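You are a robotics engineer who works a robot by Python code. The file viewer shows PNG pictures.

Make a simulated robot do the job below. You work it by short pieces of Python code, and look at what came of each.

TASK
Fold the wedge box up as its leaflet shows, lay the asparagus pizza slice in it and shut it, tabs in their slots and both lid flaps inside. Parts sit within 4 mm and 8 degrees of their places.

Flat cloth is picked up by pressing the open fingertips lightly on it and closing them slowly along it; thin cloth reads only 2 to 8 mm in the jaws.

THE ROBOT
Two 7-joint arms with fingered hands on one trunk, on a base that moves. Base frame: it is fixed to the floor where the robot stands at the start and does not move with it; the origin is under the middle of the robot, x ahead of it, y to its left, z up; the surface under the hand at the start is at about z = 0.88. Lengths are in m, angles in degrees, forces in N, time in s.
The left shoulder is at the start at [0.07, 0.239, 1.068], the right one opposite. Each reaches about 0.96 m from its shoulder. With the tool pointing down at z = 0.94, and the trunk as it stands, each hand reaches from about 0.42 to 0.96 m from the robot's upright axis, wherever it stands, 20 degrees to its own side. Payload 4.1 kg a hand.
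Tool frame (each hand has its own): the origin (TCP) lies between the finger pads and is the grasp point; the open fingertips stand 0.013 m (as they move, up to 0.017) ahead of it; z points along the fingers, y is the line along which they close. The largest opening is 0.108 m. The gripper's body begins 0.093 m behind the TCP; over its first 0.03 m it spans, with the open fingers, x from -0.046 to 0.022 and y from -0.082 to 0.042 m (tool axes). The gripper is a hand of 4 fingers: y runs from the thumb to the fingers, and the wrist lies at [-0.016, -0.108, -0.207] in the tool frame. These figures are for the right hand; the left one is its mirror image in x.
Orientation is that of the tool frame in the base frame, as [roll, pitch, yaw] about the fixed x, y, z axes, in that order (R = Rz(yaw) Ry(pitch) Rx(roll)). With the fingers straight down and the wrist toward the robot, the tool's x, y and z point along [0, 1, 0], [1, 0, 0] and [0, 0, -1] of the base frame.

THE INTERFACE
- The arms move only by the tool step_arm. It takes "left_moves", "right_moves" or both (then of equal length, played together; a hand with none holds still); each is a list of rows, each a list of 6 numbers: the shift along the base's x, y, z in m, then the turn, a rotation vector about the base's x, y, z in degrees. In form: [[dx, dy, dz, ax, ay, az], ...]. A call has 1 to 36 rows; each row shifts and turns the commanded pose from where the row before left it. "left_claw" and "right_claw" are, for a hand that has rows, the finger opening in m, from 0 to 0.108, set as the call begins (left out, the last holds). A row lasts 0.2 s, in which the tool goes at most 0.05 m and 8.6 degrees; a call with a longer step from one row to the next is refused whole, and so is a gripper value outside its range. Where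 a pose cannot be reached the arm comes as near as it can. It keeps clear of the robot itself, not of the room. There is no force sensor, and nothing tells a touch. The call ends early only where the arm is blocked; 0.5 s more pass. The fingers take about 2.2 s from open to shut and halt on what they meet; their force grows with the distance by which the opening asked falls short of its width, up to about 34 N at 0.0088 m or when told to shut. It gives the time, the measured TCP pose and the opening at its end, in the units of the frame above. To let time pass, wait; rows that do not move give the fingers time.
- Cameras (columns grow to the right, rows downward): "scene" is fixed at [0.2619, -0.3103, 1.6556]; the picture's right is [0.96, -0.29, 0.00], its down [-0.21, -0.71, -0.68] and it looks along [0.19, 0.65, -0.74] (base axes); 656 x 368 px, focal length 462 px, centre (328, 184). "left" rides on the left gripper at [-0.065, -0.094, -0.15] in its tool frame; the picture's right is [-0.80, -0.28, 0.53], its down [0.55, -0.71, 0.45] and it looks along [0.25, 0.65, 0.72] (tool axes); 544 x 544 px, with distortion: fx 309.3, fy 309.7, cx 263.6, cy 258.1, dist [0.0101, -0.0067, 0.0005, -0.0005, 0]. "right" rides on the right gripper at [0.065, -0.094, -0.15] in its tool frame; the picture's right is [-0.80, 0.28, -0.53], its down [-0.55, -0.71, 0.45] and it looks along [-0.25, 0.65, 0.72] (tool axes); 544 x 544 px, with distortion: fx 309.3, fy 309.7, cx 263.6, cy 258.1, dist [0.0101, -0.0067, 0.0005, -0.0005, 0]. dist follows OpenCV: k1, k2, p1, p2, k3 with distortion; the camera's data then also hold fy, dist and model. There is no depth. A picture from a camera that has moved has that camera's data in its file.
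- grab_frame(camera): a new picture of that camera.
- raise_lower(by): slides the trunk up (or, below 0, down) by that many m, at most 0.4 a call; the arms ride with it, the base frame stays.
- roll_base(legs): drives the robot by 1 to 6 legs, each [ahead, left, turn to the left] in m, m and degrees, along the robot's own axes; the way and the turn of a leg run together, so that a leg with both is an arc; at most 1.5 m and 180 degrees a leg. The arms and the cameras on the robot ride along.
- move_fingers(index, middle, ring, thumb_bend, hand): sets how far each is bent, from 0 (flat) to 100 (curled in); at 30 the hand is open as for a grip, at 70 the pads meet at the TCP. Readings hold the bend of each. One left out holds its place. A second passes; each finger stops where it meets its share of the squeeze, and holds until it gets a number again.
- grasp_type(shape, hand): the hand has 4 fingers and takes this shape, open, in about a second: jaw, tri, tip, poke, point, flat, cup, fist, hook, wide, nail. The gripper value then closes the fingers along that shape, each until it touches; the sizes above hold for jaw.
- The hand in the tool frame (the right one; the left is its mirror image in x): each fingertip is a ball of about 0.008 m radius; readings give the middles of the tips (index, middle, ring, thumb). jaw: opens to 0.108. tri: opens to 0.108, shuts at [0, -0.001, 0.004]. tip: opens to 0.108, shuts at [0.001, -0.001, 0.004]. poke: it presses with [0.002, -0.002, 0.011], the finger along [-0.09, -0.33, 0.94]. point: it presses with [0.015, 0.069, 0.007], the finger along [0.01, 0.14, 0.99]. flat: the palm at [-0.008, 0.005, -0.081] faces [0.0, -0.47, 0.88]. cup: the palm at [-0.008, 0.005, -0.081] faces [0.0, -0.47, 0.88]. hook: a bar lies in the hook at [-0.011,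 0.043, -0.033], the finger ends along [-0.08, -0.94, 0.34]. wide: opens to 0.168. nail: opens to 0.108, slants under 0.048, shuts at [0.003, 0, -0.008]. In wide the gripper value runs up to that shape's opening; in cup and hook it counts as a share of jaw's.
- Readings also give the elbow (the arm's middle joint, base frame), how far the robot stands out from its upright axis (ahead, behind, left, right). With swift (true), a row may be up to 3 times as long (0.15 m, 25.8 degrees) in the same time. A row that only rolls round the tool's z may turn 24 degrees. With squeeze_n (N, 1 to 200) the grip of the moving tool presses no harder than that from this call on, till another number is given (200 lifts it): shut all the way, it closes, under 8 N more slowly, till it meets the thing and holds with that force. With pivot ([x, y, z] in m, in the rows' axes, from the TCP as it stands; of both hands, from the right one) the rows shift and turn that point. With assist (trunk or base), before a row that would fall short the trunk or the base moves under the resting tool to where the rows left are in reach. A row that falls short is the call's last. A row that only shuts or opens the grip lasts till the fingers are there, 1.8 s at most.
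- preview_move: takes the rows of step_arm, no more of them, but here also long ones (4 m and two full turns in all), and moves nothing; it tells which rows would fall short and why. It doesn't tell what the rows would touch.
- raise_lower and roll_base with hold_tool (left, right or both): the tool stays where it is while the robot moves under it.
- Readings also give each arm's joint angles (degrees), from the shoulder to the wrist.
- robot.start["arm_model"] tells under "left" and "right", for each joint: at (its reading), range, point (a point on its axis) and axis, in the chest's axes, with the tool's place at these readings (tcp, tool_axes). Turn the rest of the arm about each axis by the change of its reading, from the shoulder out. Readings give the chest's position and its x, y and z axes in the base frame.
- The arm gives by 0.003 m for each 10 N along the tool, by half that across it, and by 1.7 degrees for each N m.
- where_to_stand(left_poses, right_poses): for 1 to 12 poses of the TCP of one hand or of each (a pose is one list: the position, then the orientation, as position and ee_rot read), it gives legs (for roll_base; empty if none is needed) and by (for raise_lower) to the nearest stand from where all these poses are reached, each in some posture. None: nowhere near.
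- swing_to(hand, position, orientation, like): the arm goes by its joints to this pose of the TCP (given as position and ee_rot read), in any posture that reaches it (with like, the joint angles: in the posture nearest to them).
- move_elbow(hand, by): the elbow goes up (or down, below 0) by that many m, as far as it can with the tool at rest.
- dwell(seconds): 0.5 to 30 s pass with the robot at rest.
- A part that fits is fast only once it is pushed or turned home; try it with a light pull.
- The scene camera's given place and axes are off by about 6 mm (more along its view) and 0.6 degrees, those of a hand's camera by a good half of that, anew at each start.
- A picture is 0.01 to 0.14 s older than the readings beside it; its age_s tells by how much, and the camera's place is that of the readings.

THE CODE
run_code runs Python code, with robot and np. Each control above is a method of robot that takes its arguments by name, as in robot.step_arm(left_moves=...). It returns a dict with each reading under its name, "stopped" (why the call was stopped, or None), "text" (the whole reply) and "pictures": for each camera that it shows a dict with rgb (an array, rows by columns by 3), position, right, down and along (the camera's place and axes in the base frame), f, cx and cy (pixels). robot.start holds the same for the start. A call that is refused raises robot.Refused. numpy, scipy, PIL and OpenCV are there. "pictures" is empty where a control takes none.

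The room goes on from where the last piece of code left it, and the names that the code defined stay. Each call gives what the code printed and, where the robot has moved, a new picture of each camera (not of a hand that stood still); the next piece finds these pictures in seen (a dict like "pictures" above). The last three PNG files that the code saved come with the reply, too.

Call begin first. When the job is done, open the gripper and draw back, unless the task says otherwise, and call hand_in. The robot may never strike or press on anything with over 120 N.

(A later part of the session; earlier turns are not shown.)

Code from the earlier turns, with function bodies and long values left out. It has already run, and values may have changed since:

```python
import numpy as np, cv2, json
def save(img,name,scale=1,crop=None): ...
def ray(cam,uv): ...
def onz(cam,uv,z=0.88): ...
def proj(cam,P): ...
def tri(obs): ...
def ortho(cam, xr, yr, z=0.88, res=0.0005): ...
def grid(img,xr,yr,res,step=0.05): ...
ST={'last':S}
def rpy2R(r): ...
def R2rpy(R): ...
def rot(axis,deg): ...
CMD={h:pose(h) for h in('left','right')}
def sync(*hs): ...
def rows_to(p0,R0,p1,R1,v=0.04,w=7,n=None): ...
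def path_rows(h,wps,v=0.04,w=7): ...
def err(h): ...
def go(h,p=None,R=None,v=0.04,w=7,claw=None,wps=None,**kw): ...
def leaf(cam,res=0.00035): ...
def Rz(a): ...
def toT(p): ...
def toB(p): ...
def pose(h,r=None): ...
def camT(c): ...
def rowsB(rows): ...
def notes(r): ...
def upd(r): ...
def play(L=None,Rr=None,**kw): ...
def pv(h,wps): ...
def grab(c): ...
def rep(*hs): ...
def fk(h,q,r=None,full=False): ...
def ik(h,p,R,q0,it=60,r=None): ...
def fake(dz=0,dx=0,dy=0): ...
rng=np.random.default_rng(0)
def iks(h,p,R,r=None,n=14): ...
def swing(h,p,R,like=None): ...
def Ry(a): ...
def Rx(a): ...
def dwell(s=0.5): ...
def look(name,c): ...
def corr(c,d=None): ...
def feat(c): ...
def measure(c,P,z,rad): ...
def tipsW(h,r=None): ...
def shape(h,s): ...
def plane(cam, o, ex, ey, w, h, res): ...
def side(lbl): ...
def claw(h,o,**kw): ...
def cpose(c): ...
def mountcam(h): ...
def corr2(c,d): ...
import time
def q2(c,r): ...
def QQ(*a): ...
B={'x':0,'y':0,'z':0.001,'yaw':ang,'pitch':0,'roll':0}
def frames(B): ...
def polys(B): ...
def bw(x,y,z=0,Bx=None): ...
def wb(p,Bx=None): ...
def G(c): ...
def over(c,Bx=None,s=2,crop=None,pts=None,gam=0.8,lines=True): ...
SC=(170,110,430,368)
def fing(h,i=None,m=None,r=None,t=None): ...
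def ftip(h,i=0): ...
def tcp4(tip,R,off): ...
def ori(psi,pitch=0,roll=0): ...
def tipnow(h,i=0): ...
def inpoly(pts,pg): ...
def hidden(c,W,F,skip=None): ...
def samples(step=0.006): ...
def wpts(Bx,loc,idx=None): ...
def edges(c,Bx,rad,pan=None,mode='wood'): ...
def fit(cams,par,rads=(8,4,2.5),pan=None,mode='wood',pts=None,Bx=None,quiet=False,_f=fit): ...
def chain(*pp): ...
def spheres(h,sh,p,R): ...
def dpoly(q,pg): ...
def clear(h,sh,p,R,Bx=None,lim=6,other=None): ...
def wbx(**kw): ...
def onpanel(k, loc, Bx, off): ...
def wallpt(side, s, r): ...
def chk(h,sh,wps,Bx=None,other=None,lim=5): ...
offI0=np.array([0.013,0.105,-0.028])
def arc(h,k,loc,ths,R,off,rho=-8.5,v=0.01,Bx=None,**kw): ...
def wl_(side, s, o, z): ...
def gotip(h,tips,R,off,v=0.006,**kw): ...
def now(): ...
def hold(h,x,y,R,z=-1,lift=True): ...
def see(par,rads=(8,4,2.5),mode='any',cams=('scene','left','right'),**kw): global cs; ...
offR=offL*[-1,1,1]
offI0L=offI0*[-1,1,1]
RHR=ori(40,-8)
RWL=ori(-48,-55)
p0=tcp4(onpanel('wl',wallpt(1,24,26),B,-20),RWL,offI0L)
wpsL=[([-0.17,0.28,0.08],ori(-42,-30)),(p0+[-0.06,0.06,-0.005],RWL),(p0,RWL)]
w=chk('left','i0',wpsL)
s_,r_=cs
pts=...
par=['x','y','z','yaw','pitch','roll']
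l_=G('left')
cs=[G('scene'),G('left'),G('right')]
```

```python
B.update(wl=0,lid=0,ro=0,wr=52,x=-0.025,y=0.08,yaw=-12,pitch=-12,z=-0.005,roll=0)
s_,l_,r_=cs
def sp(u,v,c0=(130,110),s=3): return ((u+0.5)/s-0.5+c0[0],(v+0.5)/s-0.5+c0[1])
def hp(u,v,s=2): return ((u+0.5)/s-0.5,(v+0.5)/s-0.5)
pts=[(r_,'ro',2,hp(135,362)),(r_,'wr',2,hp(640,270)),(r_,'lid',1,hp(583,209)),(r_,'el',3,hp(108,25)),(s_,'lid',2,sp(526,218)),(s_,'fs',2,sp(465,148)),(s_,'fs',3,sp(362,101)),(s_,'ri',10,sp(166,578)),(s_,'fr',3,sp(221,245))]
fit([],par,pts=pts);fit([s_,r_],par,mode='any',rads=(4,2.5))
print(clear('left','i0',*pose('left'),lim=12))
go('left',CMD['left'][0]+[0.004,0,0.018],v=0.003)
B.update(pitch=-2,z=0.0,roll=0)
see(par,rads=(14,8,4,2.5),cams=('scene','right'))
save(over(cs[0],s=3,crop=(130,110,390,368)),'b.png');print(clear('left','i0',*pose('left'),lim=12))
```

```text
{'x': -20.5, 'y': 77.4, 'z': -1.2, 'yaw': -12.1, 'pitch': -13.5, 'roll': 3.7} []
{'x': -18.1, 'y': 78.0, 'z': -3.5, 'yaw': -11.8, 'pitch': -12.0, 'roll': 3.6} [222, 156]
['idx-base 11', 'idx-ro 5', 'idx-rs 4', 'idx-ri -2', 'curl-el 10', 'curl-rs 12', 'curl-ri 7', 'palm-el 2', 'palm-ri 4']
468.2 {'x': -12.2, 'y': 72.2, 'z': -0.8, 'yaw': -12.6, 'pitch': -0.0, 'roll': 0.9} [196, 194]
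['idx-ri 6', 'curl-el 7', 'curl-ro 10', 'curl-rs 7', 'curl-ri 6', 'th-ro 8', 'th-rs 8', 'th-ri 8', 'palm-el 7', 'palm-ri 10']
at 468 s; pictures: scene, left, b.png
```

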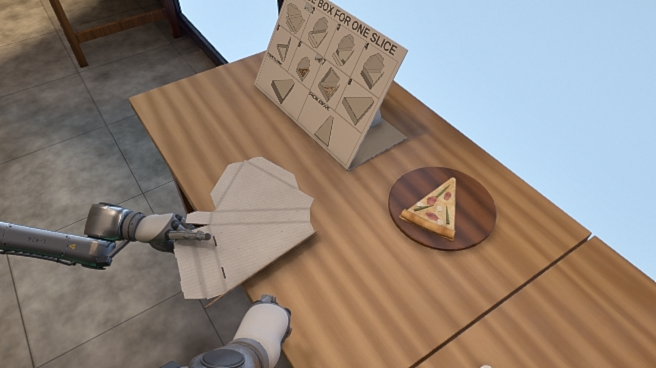

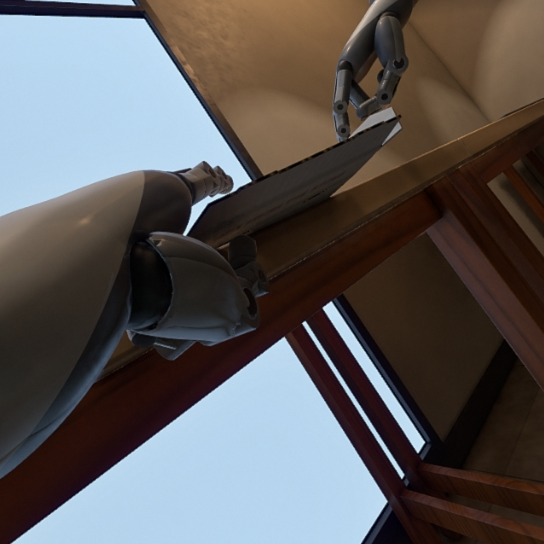

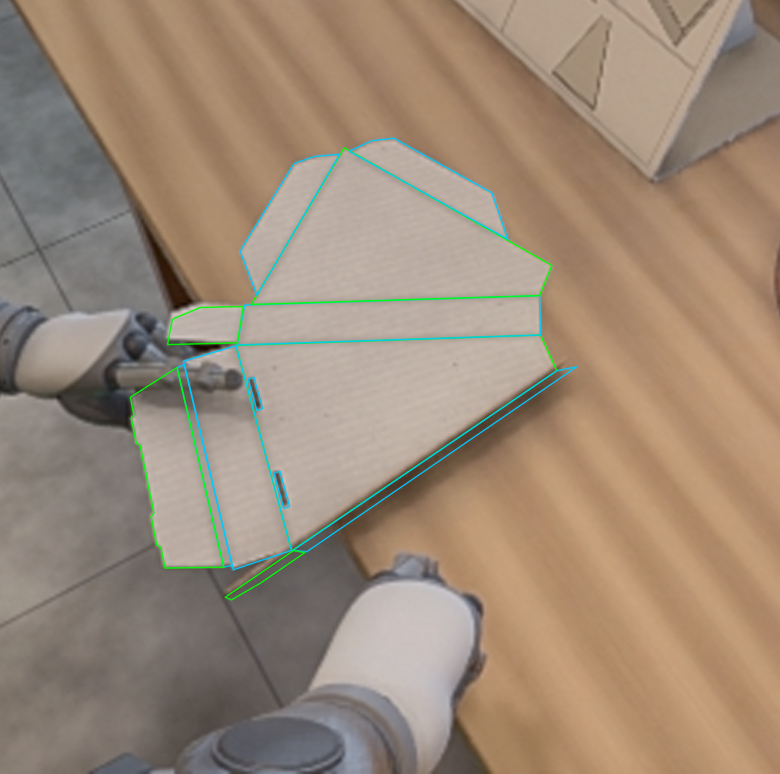

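```python
B.update(pitch=0,roll=0,z=0.001);fit([cs[0],cs[1]],['x','y','yaw','wr'],mode='any',rads=(4,2.5))
p=CMD['left'][0]
wps=[(p+[-0.09,0.03,0],None),(p+[-0.14,0.06,0.02],None),([-0.17,0.26,0.09],ori(-30,-20))]
print(chk('left','i0',wps,lim=8))
go('left',wps=wps[:1],v=0.01);go('left',wps=wps[1:],v=0.03)
shape('left','point')
see(['x','y','yaw','wr'])
SH={'left':'point','right':'point'}
def other(h):
    o='left' if h=='right' else 'right';return (o,SH[o],*CMD[o])
def sgo(h,wps,v=0.02,ok=(),lim=3,Bx=None,**kw):
    w=chk(h,SH[h],wps,Bx,other(h),lim);bad={k:x for k,x in w.items() if k not in ok and (x<lim or ('other' in k and x<8))}
    if bad: raise RuntimeError('path not clear: %s'%bad)
    return go(h,wps=wps,v=v,**kw)
def OFF(h): return {'point':offR,'i0':offI0,'poke':np.array([0.002,0.001,0.003])}[SH[h]]*([-1,1,1] if h=='left' else [1,1,1])
def TP(h,tip,R): return (tcp4(tip,R,OFF(h)),R)
def ctip(h): return CMD[h][0]+CMD[h][1]@OFF(h)
def hold(h,x,y,R,z=-1,top=75):
    t=ctip(h);wps=[]
    if t[2]<top/1000-0.002: wps.append(TP(h,[t[0],t[1],top/1000],CMD[h][1]))
    sgo(h,wps+[TP(h,bw(x,y,top),R),TP(h,bw(x,y,16),R)],v=0.025,ok=('idx-base','idx-table') if t[2]<0.015 else ())
    go(h,*TP(h,bw(x,y,z),R),v=0.006);print('hold',wb(tipnow(h)),err(h))
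```

```text
{'x': -11.9, 'y': 71.5, 'yaw': -12.4, 'wr': 60.2} [213, 215]
{'idx-ri': 7.0, 'curl-ri': 7.0}
474.1 {'x': -12.1, 'y': 73.1, 'yaw': -12.8, 'wr': 60.4} [239, 145, 222]
at 474 s; pictures: scene, left
```

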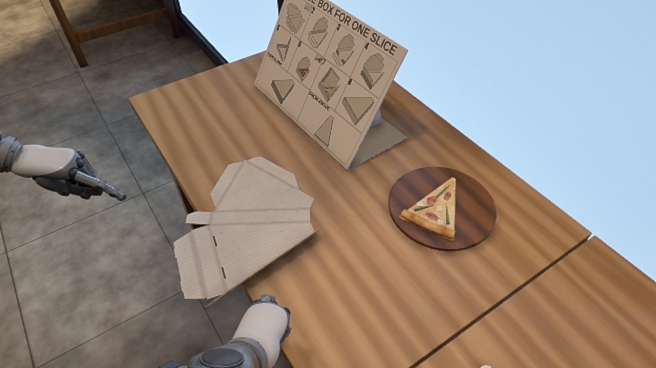

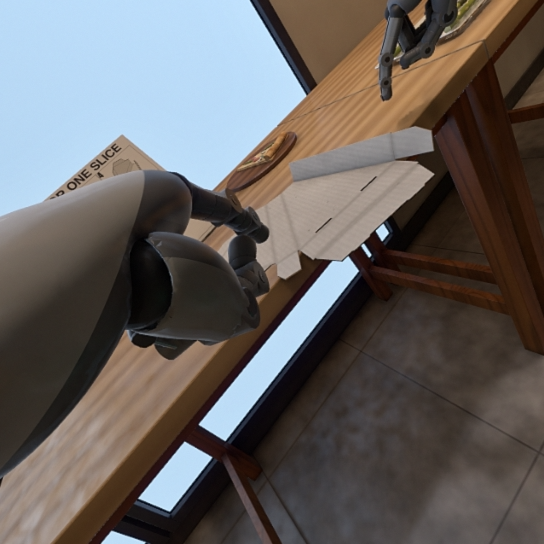

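```python
RHL=ori(-35,-8)
hold('left',88,2,RHL,z=-2)
fing('right',i=0);SH['right']='i0'
see(['x','y','yaw','wr'])
RW2=ori(80,0)
sgo('right',[TP('right',wl_(-1,108,70,60),RW2),TP('right',wl_(-1,108,40,22),RW2)])
def wang(h,side):
    t=wb(tipnow(h));oo=(t[0]-0.9)*0.322+(side*t[1]-85.3)*0.947
    return 90+np.degrees(np.arctan2(-oo,t[2]-1)+np.arcsin(7/np.hypot(oo,t[2]-1)))+15*0
for o,z in((22,22),(16,24),(10,25),(4,25),(8,24),(12,23),(16,22),(20,21),(25,20),(32,20)):
    gotip('right',[wl_(-1,108,o,z)],RW2,offI0,v=0.002)
    t=wb(tipnow('right'));oo=(t[0]-0.9)*0.322-(t[1]+85.3)*0.947
    a=90+np.degrees(np.arctan2(-oo,t[2]-1)+np.arcsin(8/np.hypot(oo,t[2]-1)));B['wr']=max(a,58)
    print(o,round(oo,1),t[2],np.round(ftip('right')*1000,1),round(a),end=' ')
    see(['x','y','yaw','wr'],rads=(10,5,2.5))
```

```text
hold [91.3  5.2  5.4] (array([2.6, 2.5, 5.5]), array([-0.9, -1. ,  0. ]))
479.7 {'x': -11.5, 'y': 71.6, 'yaw': -12.7, 'wr': 61.7} [226, 132, 212]
22 25.1 21.4 [ 12.8 104.2 -26.7] 53 485.8 {'x': -11.8, 'y': 72.6, 'yaw': -12.4, 'wr': 60.8} [225, 135, 127]
16 22.5 19.5 [ 13.3 101.2 -23.5] 55 487.1 {'x': -11.3, 'y': 72.2, 'yaw': -12.5, 'wr': 59.6} [214, 132, 128]
10 19.6 18.4 [ 12.1  98.5 -21.3] 59 488.4 {'x': -12.3, 'y': 72.2, 'yaw': -12.8, 'wr': 64.4} [231, 132, 130]
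4 -0.3 34.5 [ 14.1 110.9 -37.3] 104 489.6 {'x': -12.4, 'y': 71.4, 'yaw': -12.5, 'wr': 104.5} [210, 128, 120]
8 7.2 34.8 [ 12.5 106.9 -30.5] 91 491.1 {'x': -12.2, 'y': 71.1, 'yaw': -12.5, 'wr': 94.5} [230, 120, 141]
12 11.9 35.0 [ 12.8 105.9 -28.4] 84 492.4 {'x': -12.6, 'y': 72.6, 'yaw': -12.8, 'wr': 83.3} [222, 132, 133]
16 19.4 34.2 [ 12.1 104.7 -29. ] 72 493.3 {'x': -12.5, 'y': 72.8, 'yaw': -12.8, 'wr': 73.6} [226, 137, 134]
20 26.0 30.6 [ 12.6 103.8 -26. ] 60 494.4 {'x': -12.3, 'y': 72.7, 'yaw': -12.7, 'wr': 64.2} [232, 133, 122]
25 30.7 27.6 [ 11.3 103.8 -25.9] 52 495.5 {'x': -12.1, 'y': 72.8, 'yaw': -12.7, 'wr': 52.8} [211, 135, 107]
32 31.9 24.4 [ 18.  106.5 -31.1] 48 497.8 {'x': -11.5, 'y': 75.9, 'yaw': -12.5, 'wr': 37.1} [187, 133, 101]
at 498 s; pictures: scene, right, left
```

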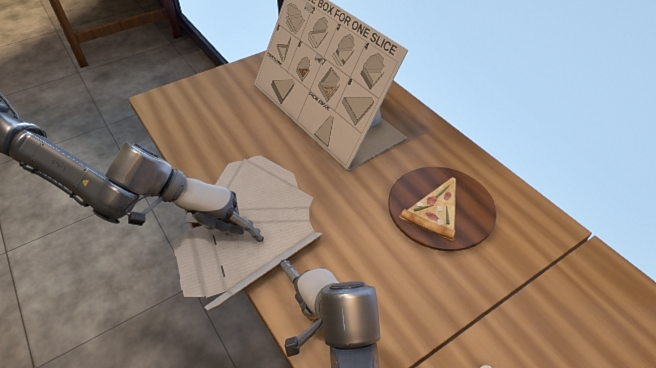

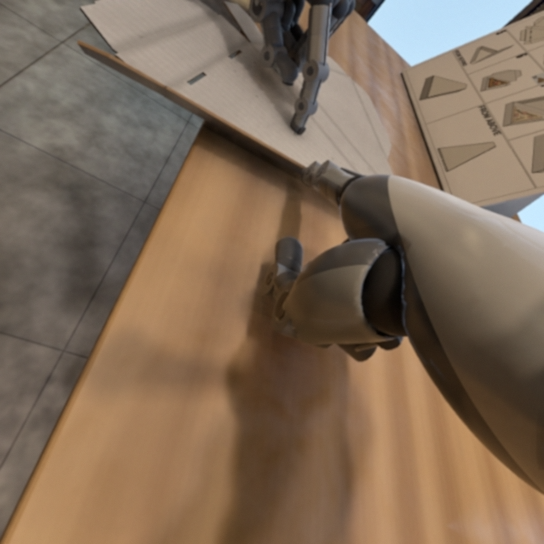

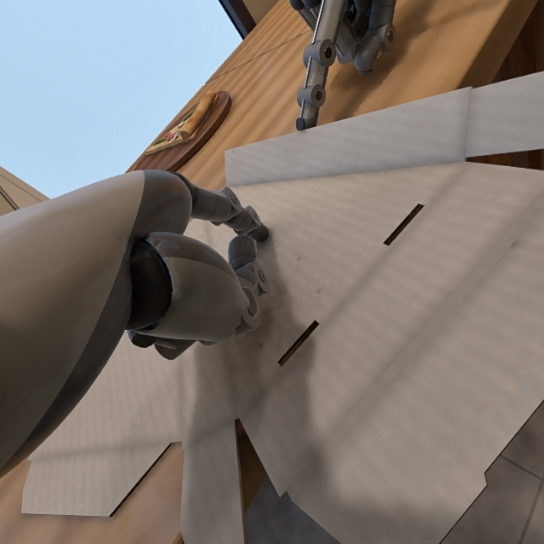

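```python
print(err('right'),err('left'))
save(over(cs[1],s=5,crop=(240,70,360,190),lines=False,pts=[tipnow('right')]),'a.png')
gotip('right',[wl_(-1,108,40,29),wl_(-1,108,52,38),wl_(-1,108,70,65)],RW2,offI0,v=0.005)
see(['x','y','yaw','wr'],rads=(10,5,2.5))
shape('right','point');SH['right']='point';dwell(0.5);print(ftip('right'))
for psi in(10,25,40):
  RW3=ori(psi,5)
  for th in(38,60,90,105):
    b=wbx(wr=th);o=35*np.cos(np.radians(th))+10;z=35*np.sin(np.radians(th))-13
    print(psi,th,clear('right','point',*TP('right',wl_(-1,108,o,z),RW3),b,other=other('right')))
```

```text
(array([ 4. , -2.1,  0.6]), array([ 0.4, -0.3, -0.2])) (array([3. , 3.2, 7.2]), array([-1.2, -1.2,  0.4]))
502.2 {'x': -11.3, 'y': 75.6, 'yaw': -12.8, 'wr': 35.6} [188, 122, 175]
[ 0.0153  0.0679 -0.0001]
10 38 ['idx-wr 1', 'idx-table 0']
10 60 ['idx-wr 2']
10 90 ['idx-wr 2']
10 105 ['idx-wr -2']
25 38 ['idx-wr 0', 'idx-table 0']
25 60 ['idx-wr 0']
25 90 ['idx-wr 1']
25 105 ['idx-wr -2']
40 38 ['idx-wr -1', 'idx-table 0']
40 60 ['idx-wr -1']
40 90 ['idx-wr -0']
40 105 ['idx-wr -2']
at 504 s; pictures: scene, right, a.png
```

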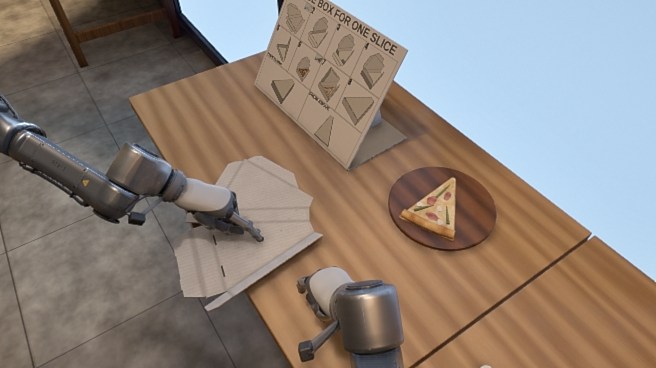

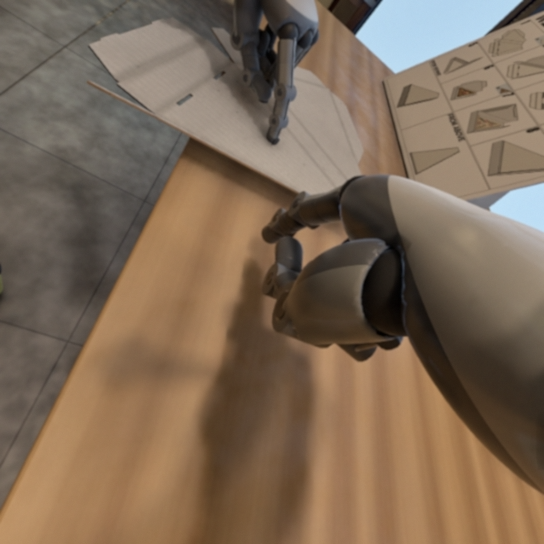

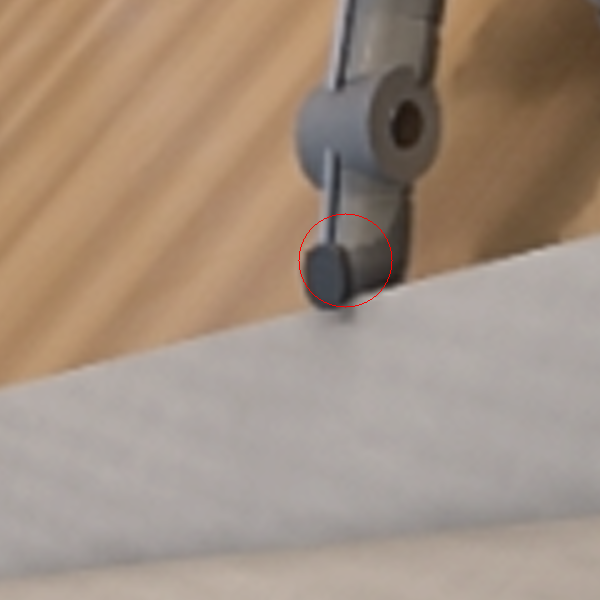

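```python
RW3=ori(12,5)
def edgearc(side,s,ths,gap=10,dz=-13): return [wl_(side,s,35*np.cos(np.radians(t))+gap,max(8,35*np.sin(np.radians(t))+dz)) for t in ths]
sgo('right',[TP('right',wl_(-1,108,60,60),RW3),TP('right',wl_(-1,108,48,12),RW3)])
for ths in([36,44,52,60],[68,76,84,92],[98,104]):
    gotip('right',edgearc(-1,108,ths),RW3,offR,v=0.003);B['wr']=ths[-1]
    print(wb(tipnow('right')),np.round(ftip('right')*1000,1),err('right')[0],end=' ');see(['x','y','yaw','wr'],rads=(10,5,2.5))
t=ctip('right')
gotip('right',[wl_(-1,108,35,21)],RW3,offR,v=0.005);B['wr']=90
for d in(0.5,2):
    dwell(d);see(['x','y','yaw','wr'],rads=(14,8,4,2.5))
save(over(cs[1]),'a.png')
```

```text
[115.7 -78.7  16.2] [13.9 68.7  0.3] [ 2.4 -1.2 -0.1] 509.5 {'x': -10.5, 'y': 76.0, 'yaw': -12.7, 'wr': 47.0} [176, 118, 93]
[109.  -61.2  21.5] [14.8 67.2  0.7] [ 3.2 -1.5  1. ] 511.5 {'x': -10.5, 'y': 76.2, 'yaw': -12.7, 'wr': 82.6} [123, 127, 92]
[107.1 -56.4  22. ] [13.6 66.8 -1.3] [ 3.3 -2.5  0.7] 512.7 {'x': -10.7, 'y': 76.0, 'yaw': -12.7, 'wr': 93.7} [114, 129, 94]
515.0 {'x': -10.3, 'y': 76.0, 'yaw': -12.6, 'wr': 49.1} [209, 126, 95]
517.0 {'x': -10.2, 'y': 75.9, 'yaw': -12.6, 'wr': 49.4} [203, 123, 96]
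at 517 s; pictures: scene, right, a.png
```

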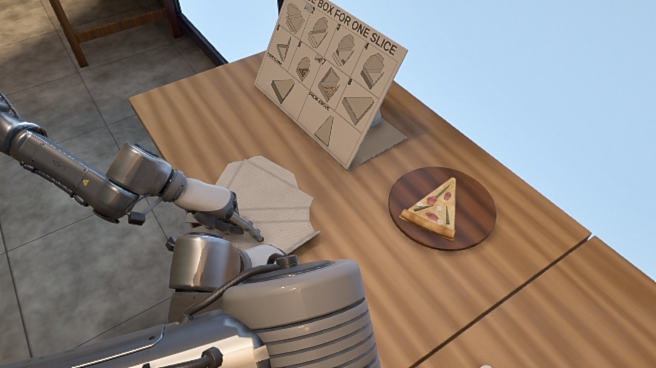

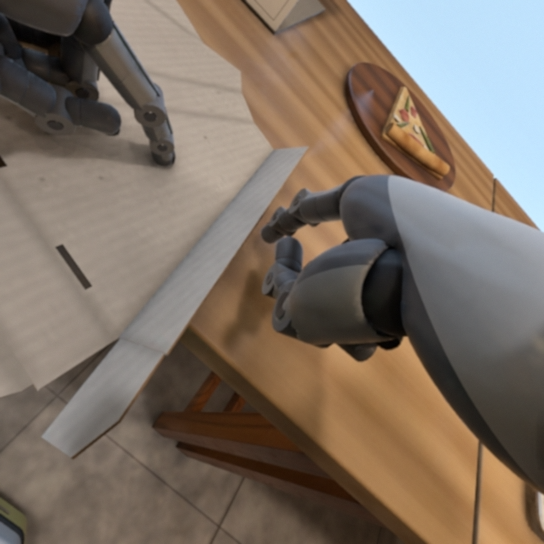

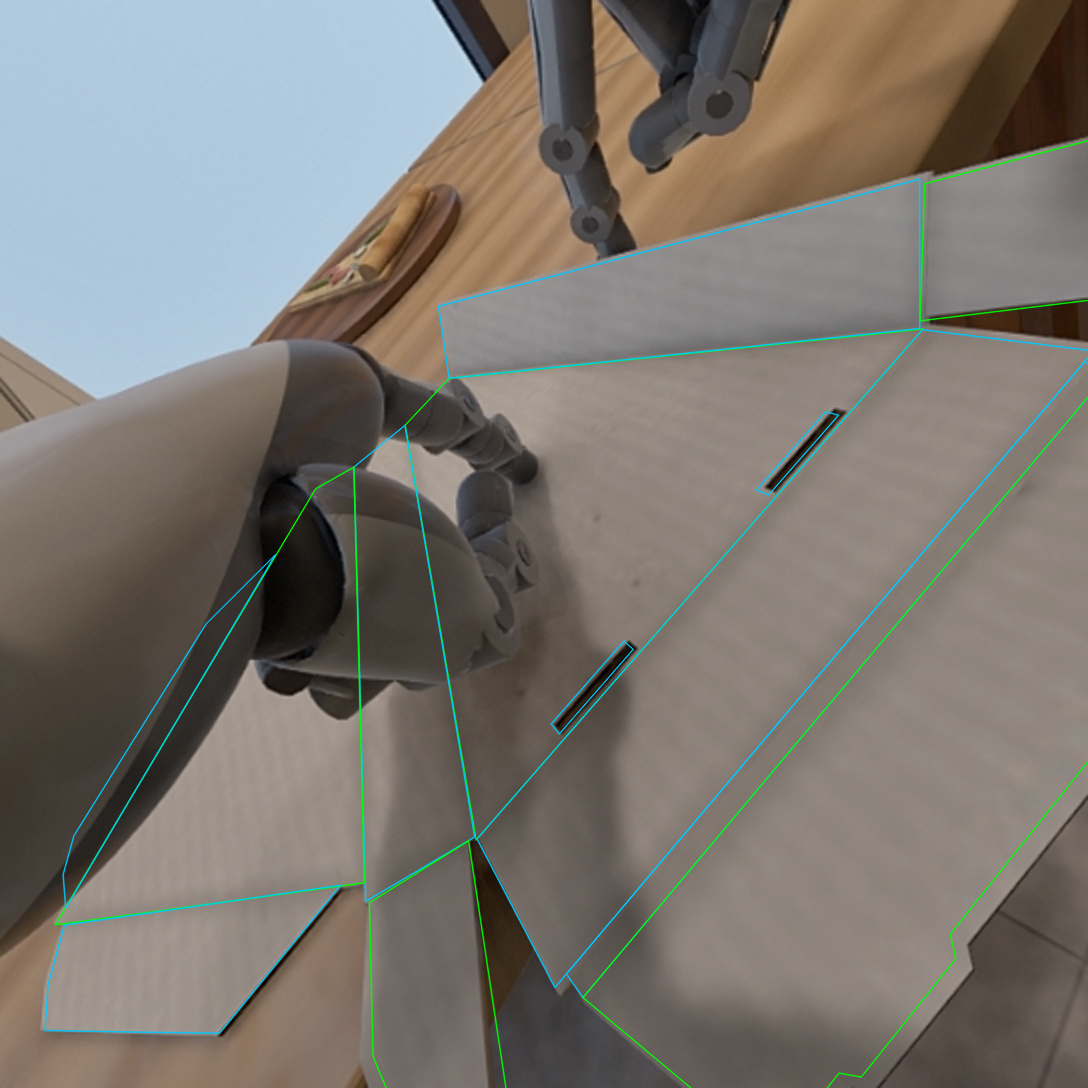

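```python
def oo_(h,side):
    t=wb(tipnow(h));return round((t[0]-0.9)*0.322+(side*t[1]-85.3)*0.947,1),t[2]
ims=[]
for o,z in((48,21),(28,18),(20,20),(30,20),(45,20),(20,20),(10,22),(0,22),(6,22),(12,22),(18,22),(24,22),(34,22),(50,22)):
    gotip('right',[wl_(-1,108,o,z)],RW3,offR,v=0.005);a,b=oo_('right',-1)
    B['wr']=max(50,np.degrees(np.arccos(np.clip((a-10)/35,-1,1))));print(o,(a,b),round(B['wr']),end=' ')
    see(['wr'],rads=(12,6,2.5),cams=('left','right'),pan=['wr','er'])
    ims.append(over(cs[1],s=1,crop=(20,130,320,480),lines=False))
save(np.vstack([np.hstack(ims[2:6]),np.hstack(ims[6:10]),np.hstack(ims[10:14])]),'a.png')
```

```text
48 (np.float64(50.2), np.float64(20.0)) 50 517.9 {'wr': 48.5} [35, 54]
28 (np.float64(31.2), np.float64(17.4)) 53 519.5 {'wr': 49.9} [41, 53]
20 (np.float64(22.8), np.float64(19.9)) 69 520.4 {'wr': 64.6} [47, 46]
30 (np.float64(32.5), np.float64(17.1)) 50 521.4 {'wr': 51.2} [45, 48]
45 (np.float64(45.3), np.float64(20.1)) 50 522.7 {'wr': 49.1} [49, 54]
20 (np.float64(22.9), np.float64(19.3)) 68 524.3 {'wr': 65.2} [48, 46]
10 (np.float64(12.1), np.float64(20.9)) 87 525.4 {'wr': 80.5} [48, 46]
0 (np.float64(4.6), np.float64(21.9)) 99 526.4 {'wr': 98.7} [50, 45]
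6 (np.float64(8.2), np.float64(21.3)) 93 527.3 {'wr': 93.5} [48, 46]
12 (np.float64(15.0), np.float64(21.8)) 82 528.2 {'wr': 79.1} [48, 47]
18 (np.float64(20.5), np.float64(20.4)) 73 529.0 {'wr': 66.5} [49, 48]
24 (np.float64(26.0), np.float64(22.3)) 63 529.9 {'wr': 58.1} [49, 51]
34 (np.float64(36.4), np.float64(20.6)) 50 531.0 {'wr': 56.9} [48, 54]
50 (np.float64(53.5), np.float64(21.3)) 50 532.3 {'wr': 57.4} [50, 48]
at 532 s; pictures: scene, right, a.png
```

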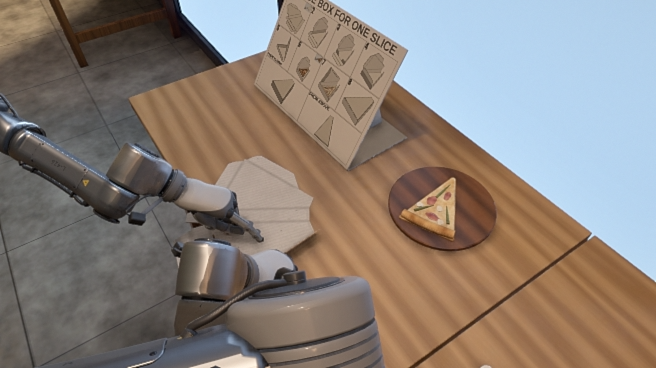

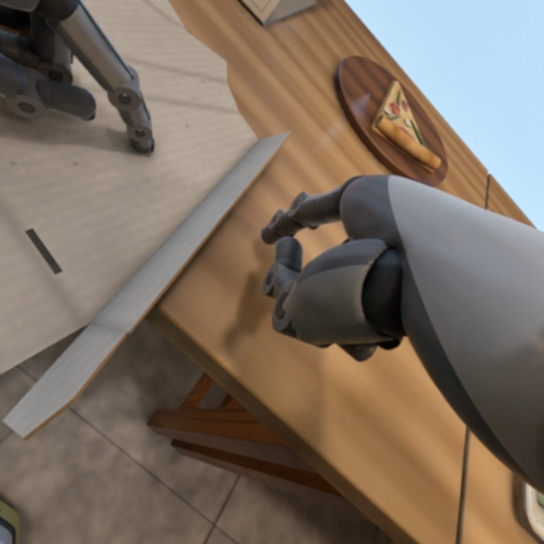

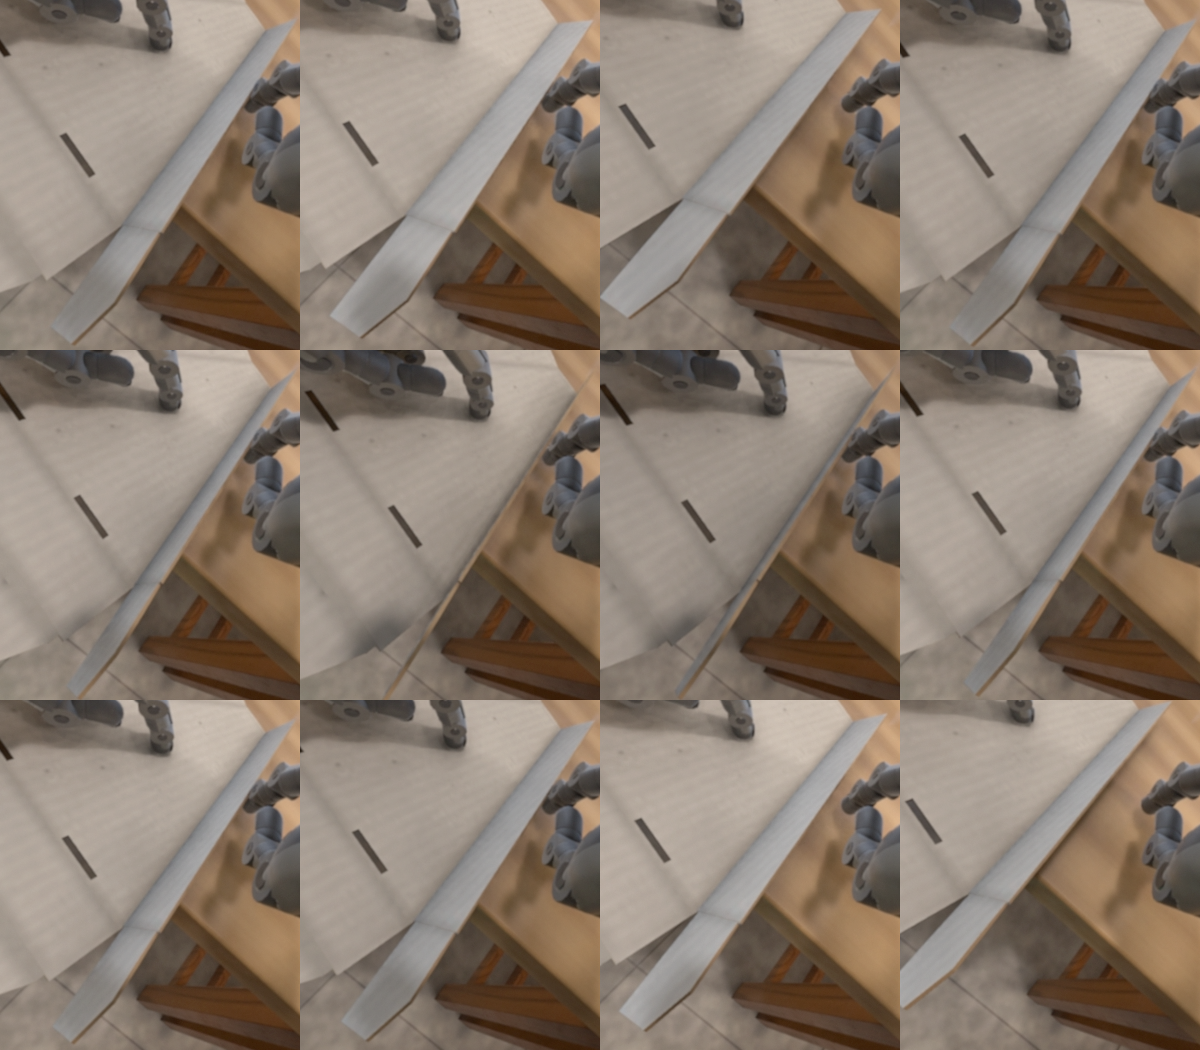

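```python
def ballarc(side,s,ths,r=24,rho=7): return [wl_(side,s,r*np.cos(np.radians(t))+rho*np.sin(np.radians(t))-2.5,1+r*np.sin(np.radians(t))-rho*np.cos(np.radians(t))) for t in ths]
for top in(118,134):
    print(clear('right','point',*TP('right',ballarc(-1,108,[top])[0],RW3),wbx(wr=top),other=other('right')))
    tips=[wl_(-1,108,30,20),wl_(-1,108,10,22)]+ballarc(-1,108,np.linspace(95,top,4))
    gotip('right',tips,RW3,offR,v=0.004);B['wr']=top;print(oo_('right',-1),ftip('right'),end=' ')
    see(['wr'],rads=(12,6,2.5),pan=['wr','er'])
    gotip('right',tips[::-1]+[wl_(-1,108,45,22)],RW3,offR,v=0.004);B['wr']=top-43
    see(['wr'],rads=(16,12,6,2.5),pan=['wr','er'])
    if B['wr']>84: break
save(over(cs[2]),'a.png')
```

```text
['idx-wr -3']
(np.float64(-1.8), np.float64(24.6)) [0.014  0.0652 0.0001] 536.4 {'wr': 116.1} [13, 47, 51]
540.2 {'wr': 67.3} [47, 50, 52]
['idx-wr -3']
(np.float64(-10.0), np.float64(22.8)) [0.0157 0.0671 0.    ] 544.5 {'wr': 135.7} [4, 56, 14]
549.1 {'wr': 86.5} [43, 39, 46]
at 549 s; pictures: scene, right, left, a.png
```

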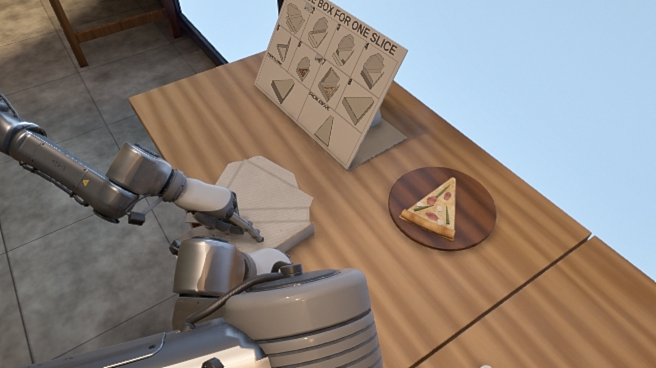

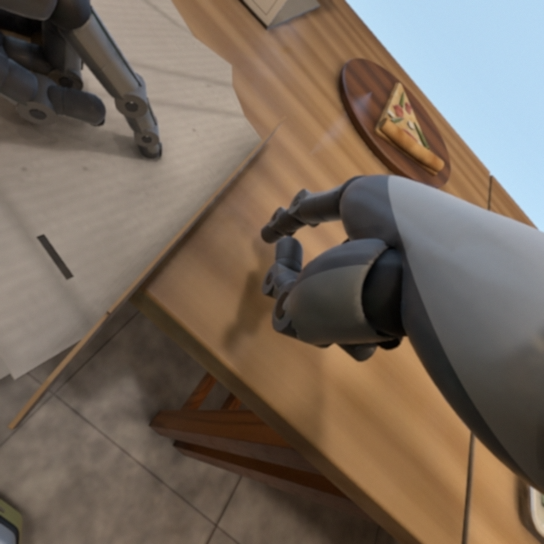

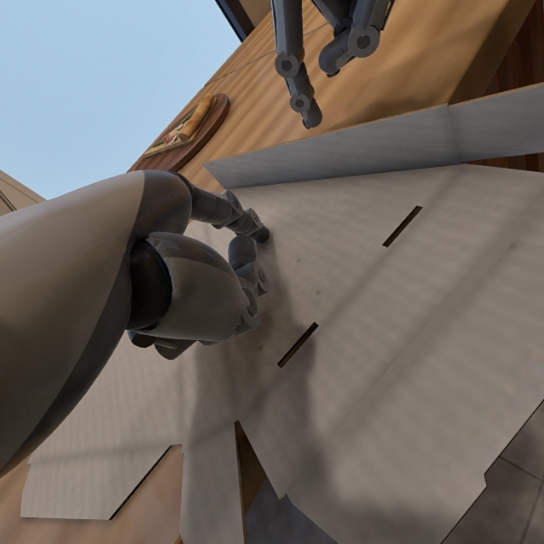

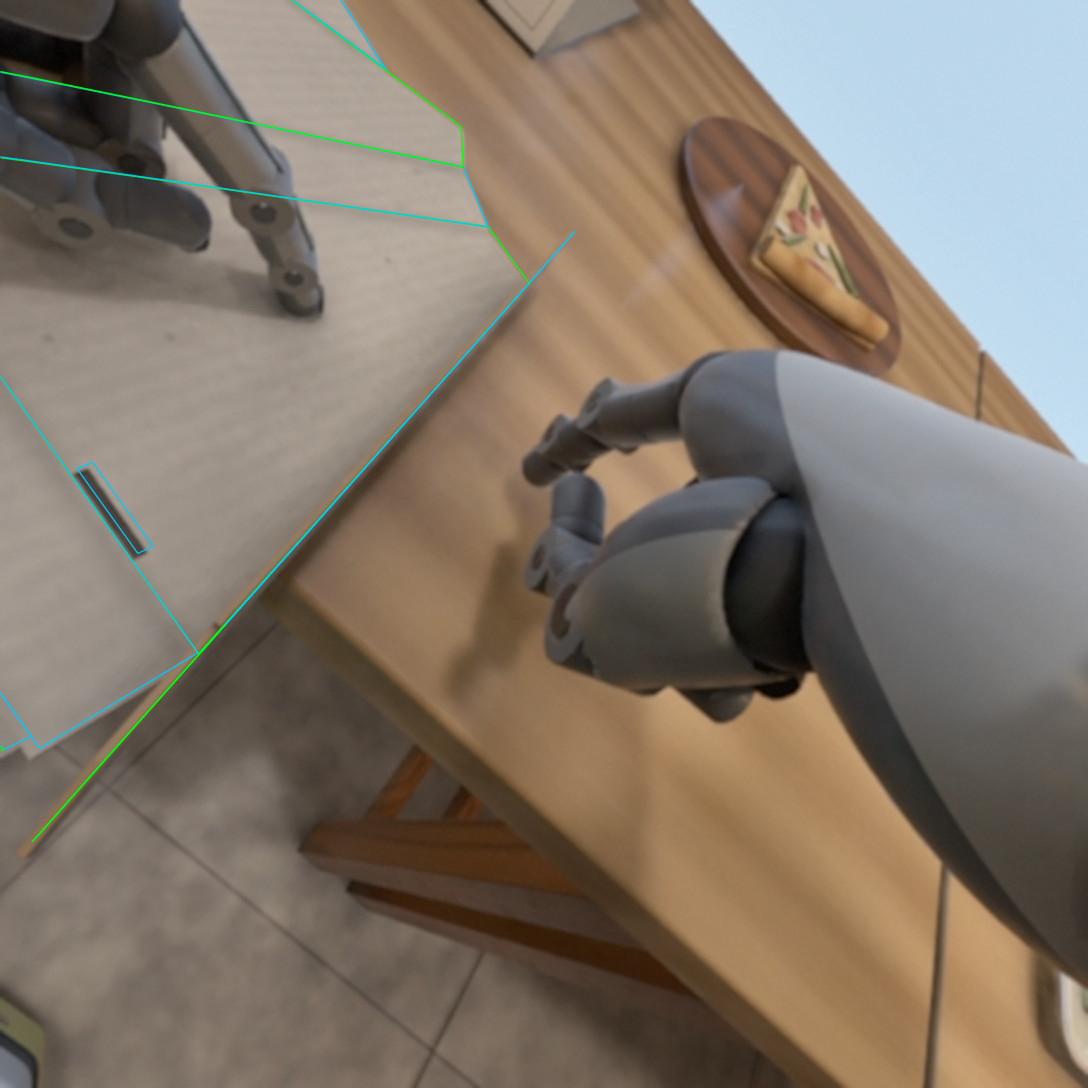

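```python
def unhold(h,top=70):
    # back off the preload first, along the way it leans
    e=err(h)[0]/1000;p=CMD[h][0]
    go(h,wps=[(p+[e[0],e[1],max(e[2],0)+0.002],None),(p+[e[0],e[1],max(e[2],0)+0.012],None)],v=0.004)
    t=ctip(h);go(h,CMD[h][0]+[0,0,top/1000-t[2]],v=0.02)
sgo('right',[TP('right',wl_(-1,108,45,70),RW3)])
unhold('left');see(['x','y','yaw','wr'])
hold('left',72,82,ori(-25,-12),z=2.5)
hold('right',105,-2,ori(30,-8),z=2.5)
see(['x','y','yaw','wr'])
def drag(hs,Bn,n=24):
    B0=dict(B);loc={h:wb(ctip(h)) for h in hs};rows={h:[] for h in hs};prev={h:ctip(h) for h in hs}
    for k in range(1,n+1):
        b=dict(B0);b.update({q:B0[q]+(Bn[q]-B0[q])*k/n for q in Bn})
        for h in hs:
            t=bw(*loc[h],Bx=b);t[2]=prev[h][2];rows[h].append(list(t-prev[h])+[0,0,0]);prev[h]=t
    play(rows.get('left'),rows.get('right'));B.update(Bn)
drag(['left','right'],dict(x=-0.024,y=0.02,yaw=10),n=28)
see(['x','y','yaw','wr'],rads=(20,14,8,4,2.5));save(over(cs[2]),'a.png')
```

```text
553.3 {'x': -10.7, 'y': 80.6, 'yaw': -12.1, 'wr': 88.5} [170, 139, 123]
hold [74.8 86.2  5.4] (array([3. , 3.5, 1.6]), array([-0.4, -0.9, -0.1]))
Traceback (most recent call last):
  File "code61", line 10, in <module>
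    hold('right',105,-2,ori(30,-8),z=2.5)
    ~~~~^^^^^^^^^^^^^^^^^^^^^^^^^^^^^^^^^
  File "code55", line 22, in hold
    sgo(h,wps+[TP(h,bw(x,y,top),R),TP(h,bw(x,y,16),R)],v=0.025,ok=('idx-base','idx-table') if t[2]<0.015 else ())
    ~~~^^^^^^^^^^^^^^^^^^^^^^^^^^^^^^^^^^^^^^^^^^^^^^^^^^^^^^^^^^^^^^^^^^^^^^^^^^^^^^^^^^^^^^^^^^^^^^^^^^^^^^^^^^
  File "code55", line 14, in sgo
    if bad: raise RuntimeError('path not clear: %s'%bad)
            ^^^^^^^^^^^^^^^^^^^^^^^^^^^^^^^^^^^^^^^^^^^^
RuntimeError: path not clear: {'curl-wr': -4.0, 'th-wr': 2.0}
at 556 s; pictures: scene, right, left
```

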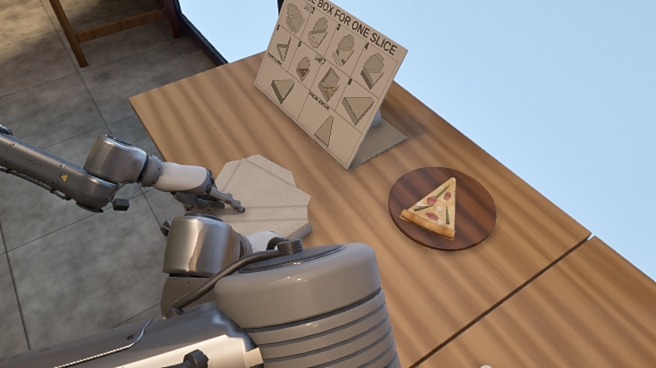

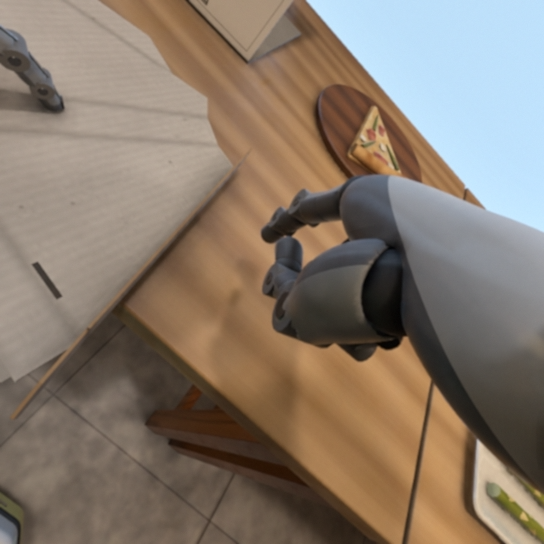

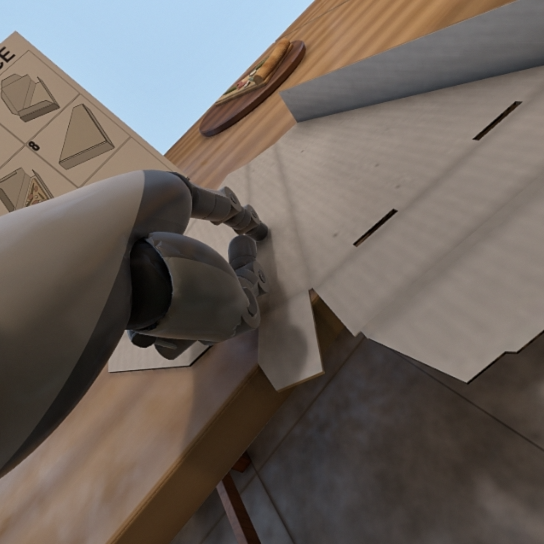

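```python
def drag(hs,Bn,n=24):
    B0=dict(B);loc={h:wb(ctip(h)) for h in hs};rows={h:[] for h in hs};prev={h:ctip(h) for h in hs}
    for k in range(1,n+1):
        b=dict(B0);b.update({q:B0[q]+(Bn[q]-B0[q])*k/n for q in Bn})
        for h in hs:
            t=bw(*loc[h],Bx=b);t[2]=prev[h][2];rows[h].append(list(t-prev[h])+[0,0,0]);prev[h]=t
    play(rows.get('left'),rows.get('right'));B.update(Bn)
rep('right');print(toT(ST['last']['right_elbow']))
r=upd(robot.move_elbow(hand='right',by=-0.2));rep('right');print(toT(ST['last']['right_elbow']))
Bn=dict(x=-0.024,y=0.02,yaw=10)
for psi in(5,15):
    R=ori(psi,-6)
    for b in(B,wbx(**Bn)):
        print(psi,clear('right','point',*TP('right',bw(85,0,6,b),R),b,other=('left','point',*TP('left',bw(75,86,6,b),ori(-25,-12)))))
```

```text
right [ 23.9 -71.7  75.6] [-175.1    0.3  102. ] open 0.1039 err [ 3.  -1.7  0.6] [-0.3 -0.2  0. ] q [87.5, 38.4, -124.5, 119.8, 22.8, -56.5, 122.6]
[-0.0559 -0.3685  0.5087]
right [ 23.7 -72.8  75.2] [-175.     0.1  102. ] open 0.1039 err [ 2.8 -2.8  0.2] [-0.1 -0.  -0. ] q [51.0, 40.4, -81.2, 119.7, 22.6, -78.1, 84.1]
[-0.1377 -0.438   0.3172]
5 ['idx-base -4', 'idx-table -3', 'curl-wr 3']
5 ['idx-base -4', 'idx-table -3']
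15 ['idx-base -4', 'idx-table -3', 'curl-wr -6']
15 ['idx-base -4', 'idx-table -3']
at 558 s; pictures: scene
```

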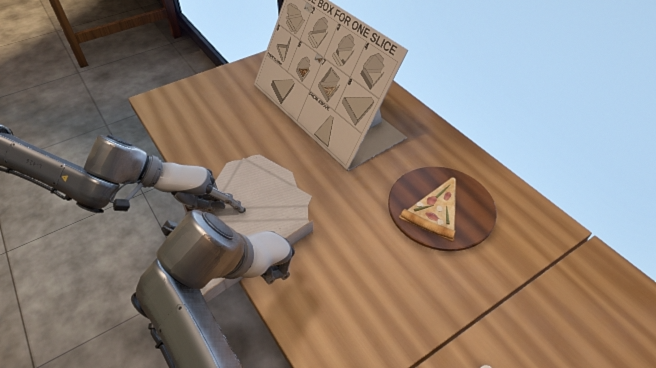

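```python
def sync2(h):
    dwell(0.5);p,R=pose(h);q,Q=cpose(grab(h));U,_,Vt=np.linalg.svd(R+Q);old=CMD[h][0];CMD[h]=((p+q)/2,U@Vt);print('sync',h,np.round((CMD[h][0]-old)*1000,1))
sync2('right')
hold('right',85,2,ori(3,-6),z=2.5)
see(['x','y','yaw','wr'])
drag(['left','right'],Bn,n=28)
see(['x','y','yaw','wr'],rads=(20,14,8,4,2.5));save(over(cs[2]),'a.png')
```

```text
sync right [ 2.9 -2.5  0.7]
hold [84.7  1.4  5. ] (array([-0.4,  0.6,  3.2]), array([ 0.3, -0.6, -0. ]))
561.9 {'x': -11.9, 'y': 80.2, 'yaw': -12.8, 'wr': 91.5} [225, 116, 103]
567.9 {'x': -22.5, 'y': 18.2, 'yaw': 7.2, 'wr': 110.9} [102, 46, 21]
at 568 s; pictures: scene, right, left, a.png
```

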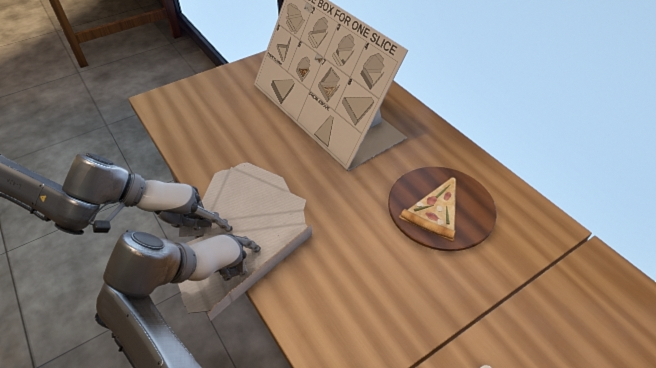

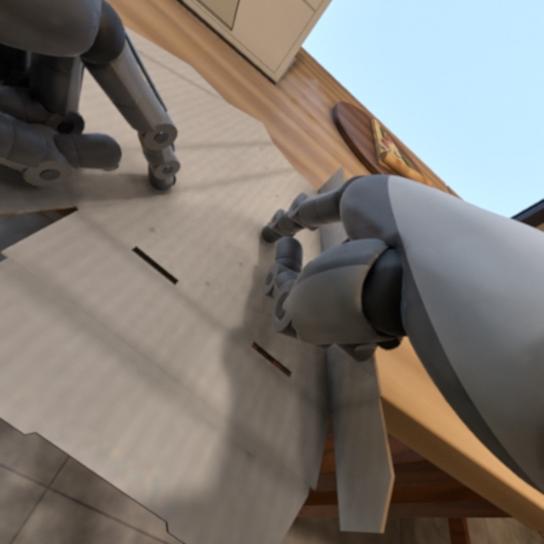

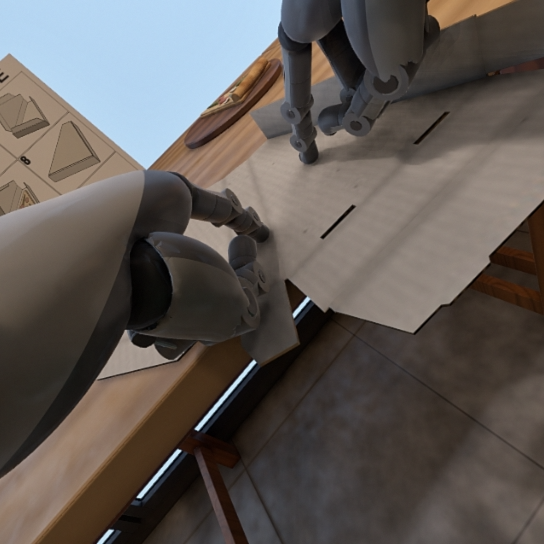

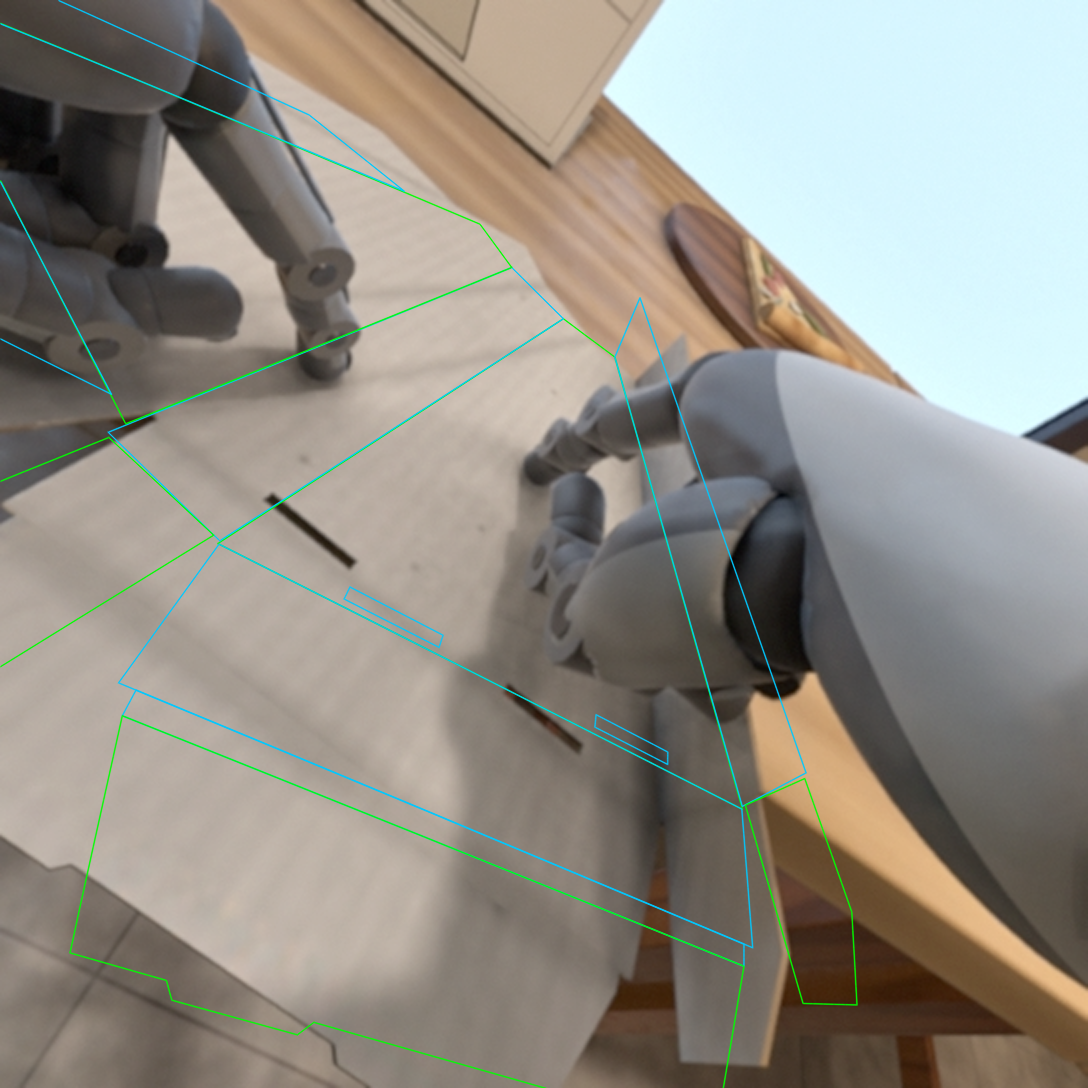

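```python
def score(cams,b,pan=None): return sum(len(edges(c,b,1.2,pan,'any')) for c in cams)
def gfit(cams,par,spread,n=14,pan=None):
    best=None
    for k in range(n):
        b=dict(B)
        if k:
            for p,s in spread.items(): b[p]+=s*rng.uniform(-1,1)
        try: fit(cams,par,rads=(16,8,4,2.5),mode='any',Bx=b,quiet=True,pan=pan)
        except Exception as e: continue
        s=score(cams,b,pan)
        if best is None or s>best[0]: best=(s,b)
    B.update(best[1]);fit(cams,par,rads=(2.5,),mode='any',pan=pan)
B.update(wr=89,x=-0.02,y=0.045,yaw=-2)
t0=time.time();gfit(cs,['x','y','yaw'],dict(x=0.015,y=0.02,yaw=6),n=8);print(time.time()-t0)
print(wb(tipnow('left')),wb(tipnow('right')))
save(over(cs[2]),'a.png')
```

```text
{'x': -23.9, 'y': 51.1, 'yaw': -6.3} [228, 116, 106]
11.04556393623352
[52.9 74.2  4.3] [86.2 -1.4  5.5]
at 568 s; pictures: a.png
```

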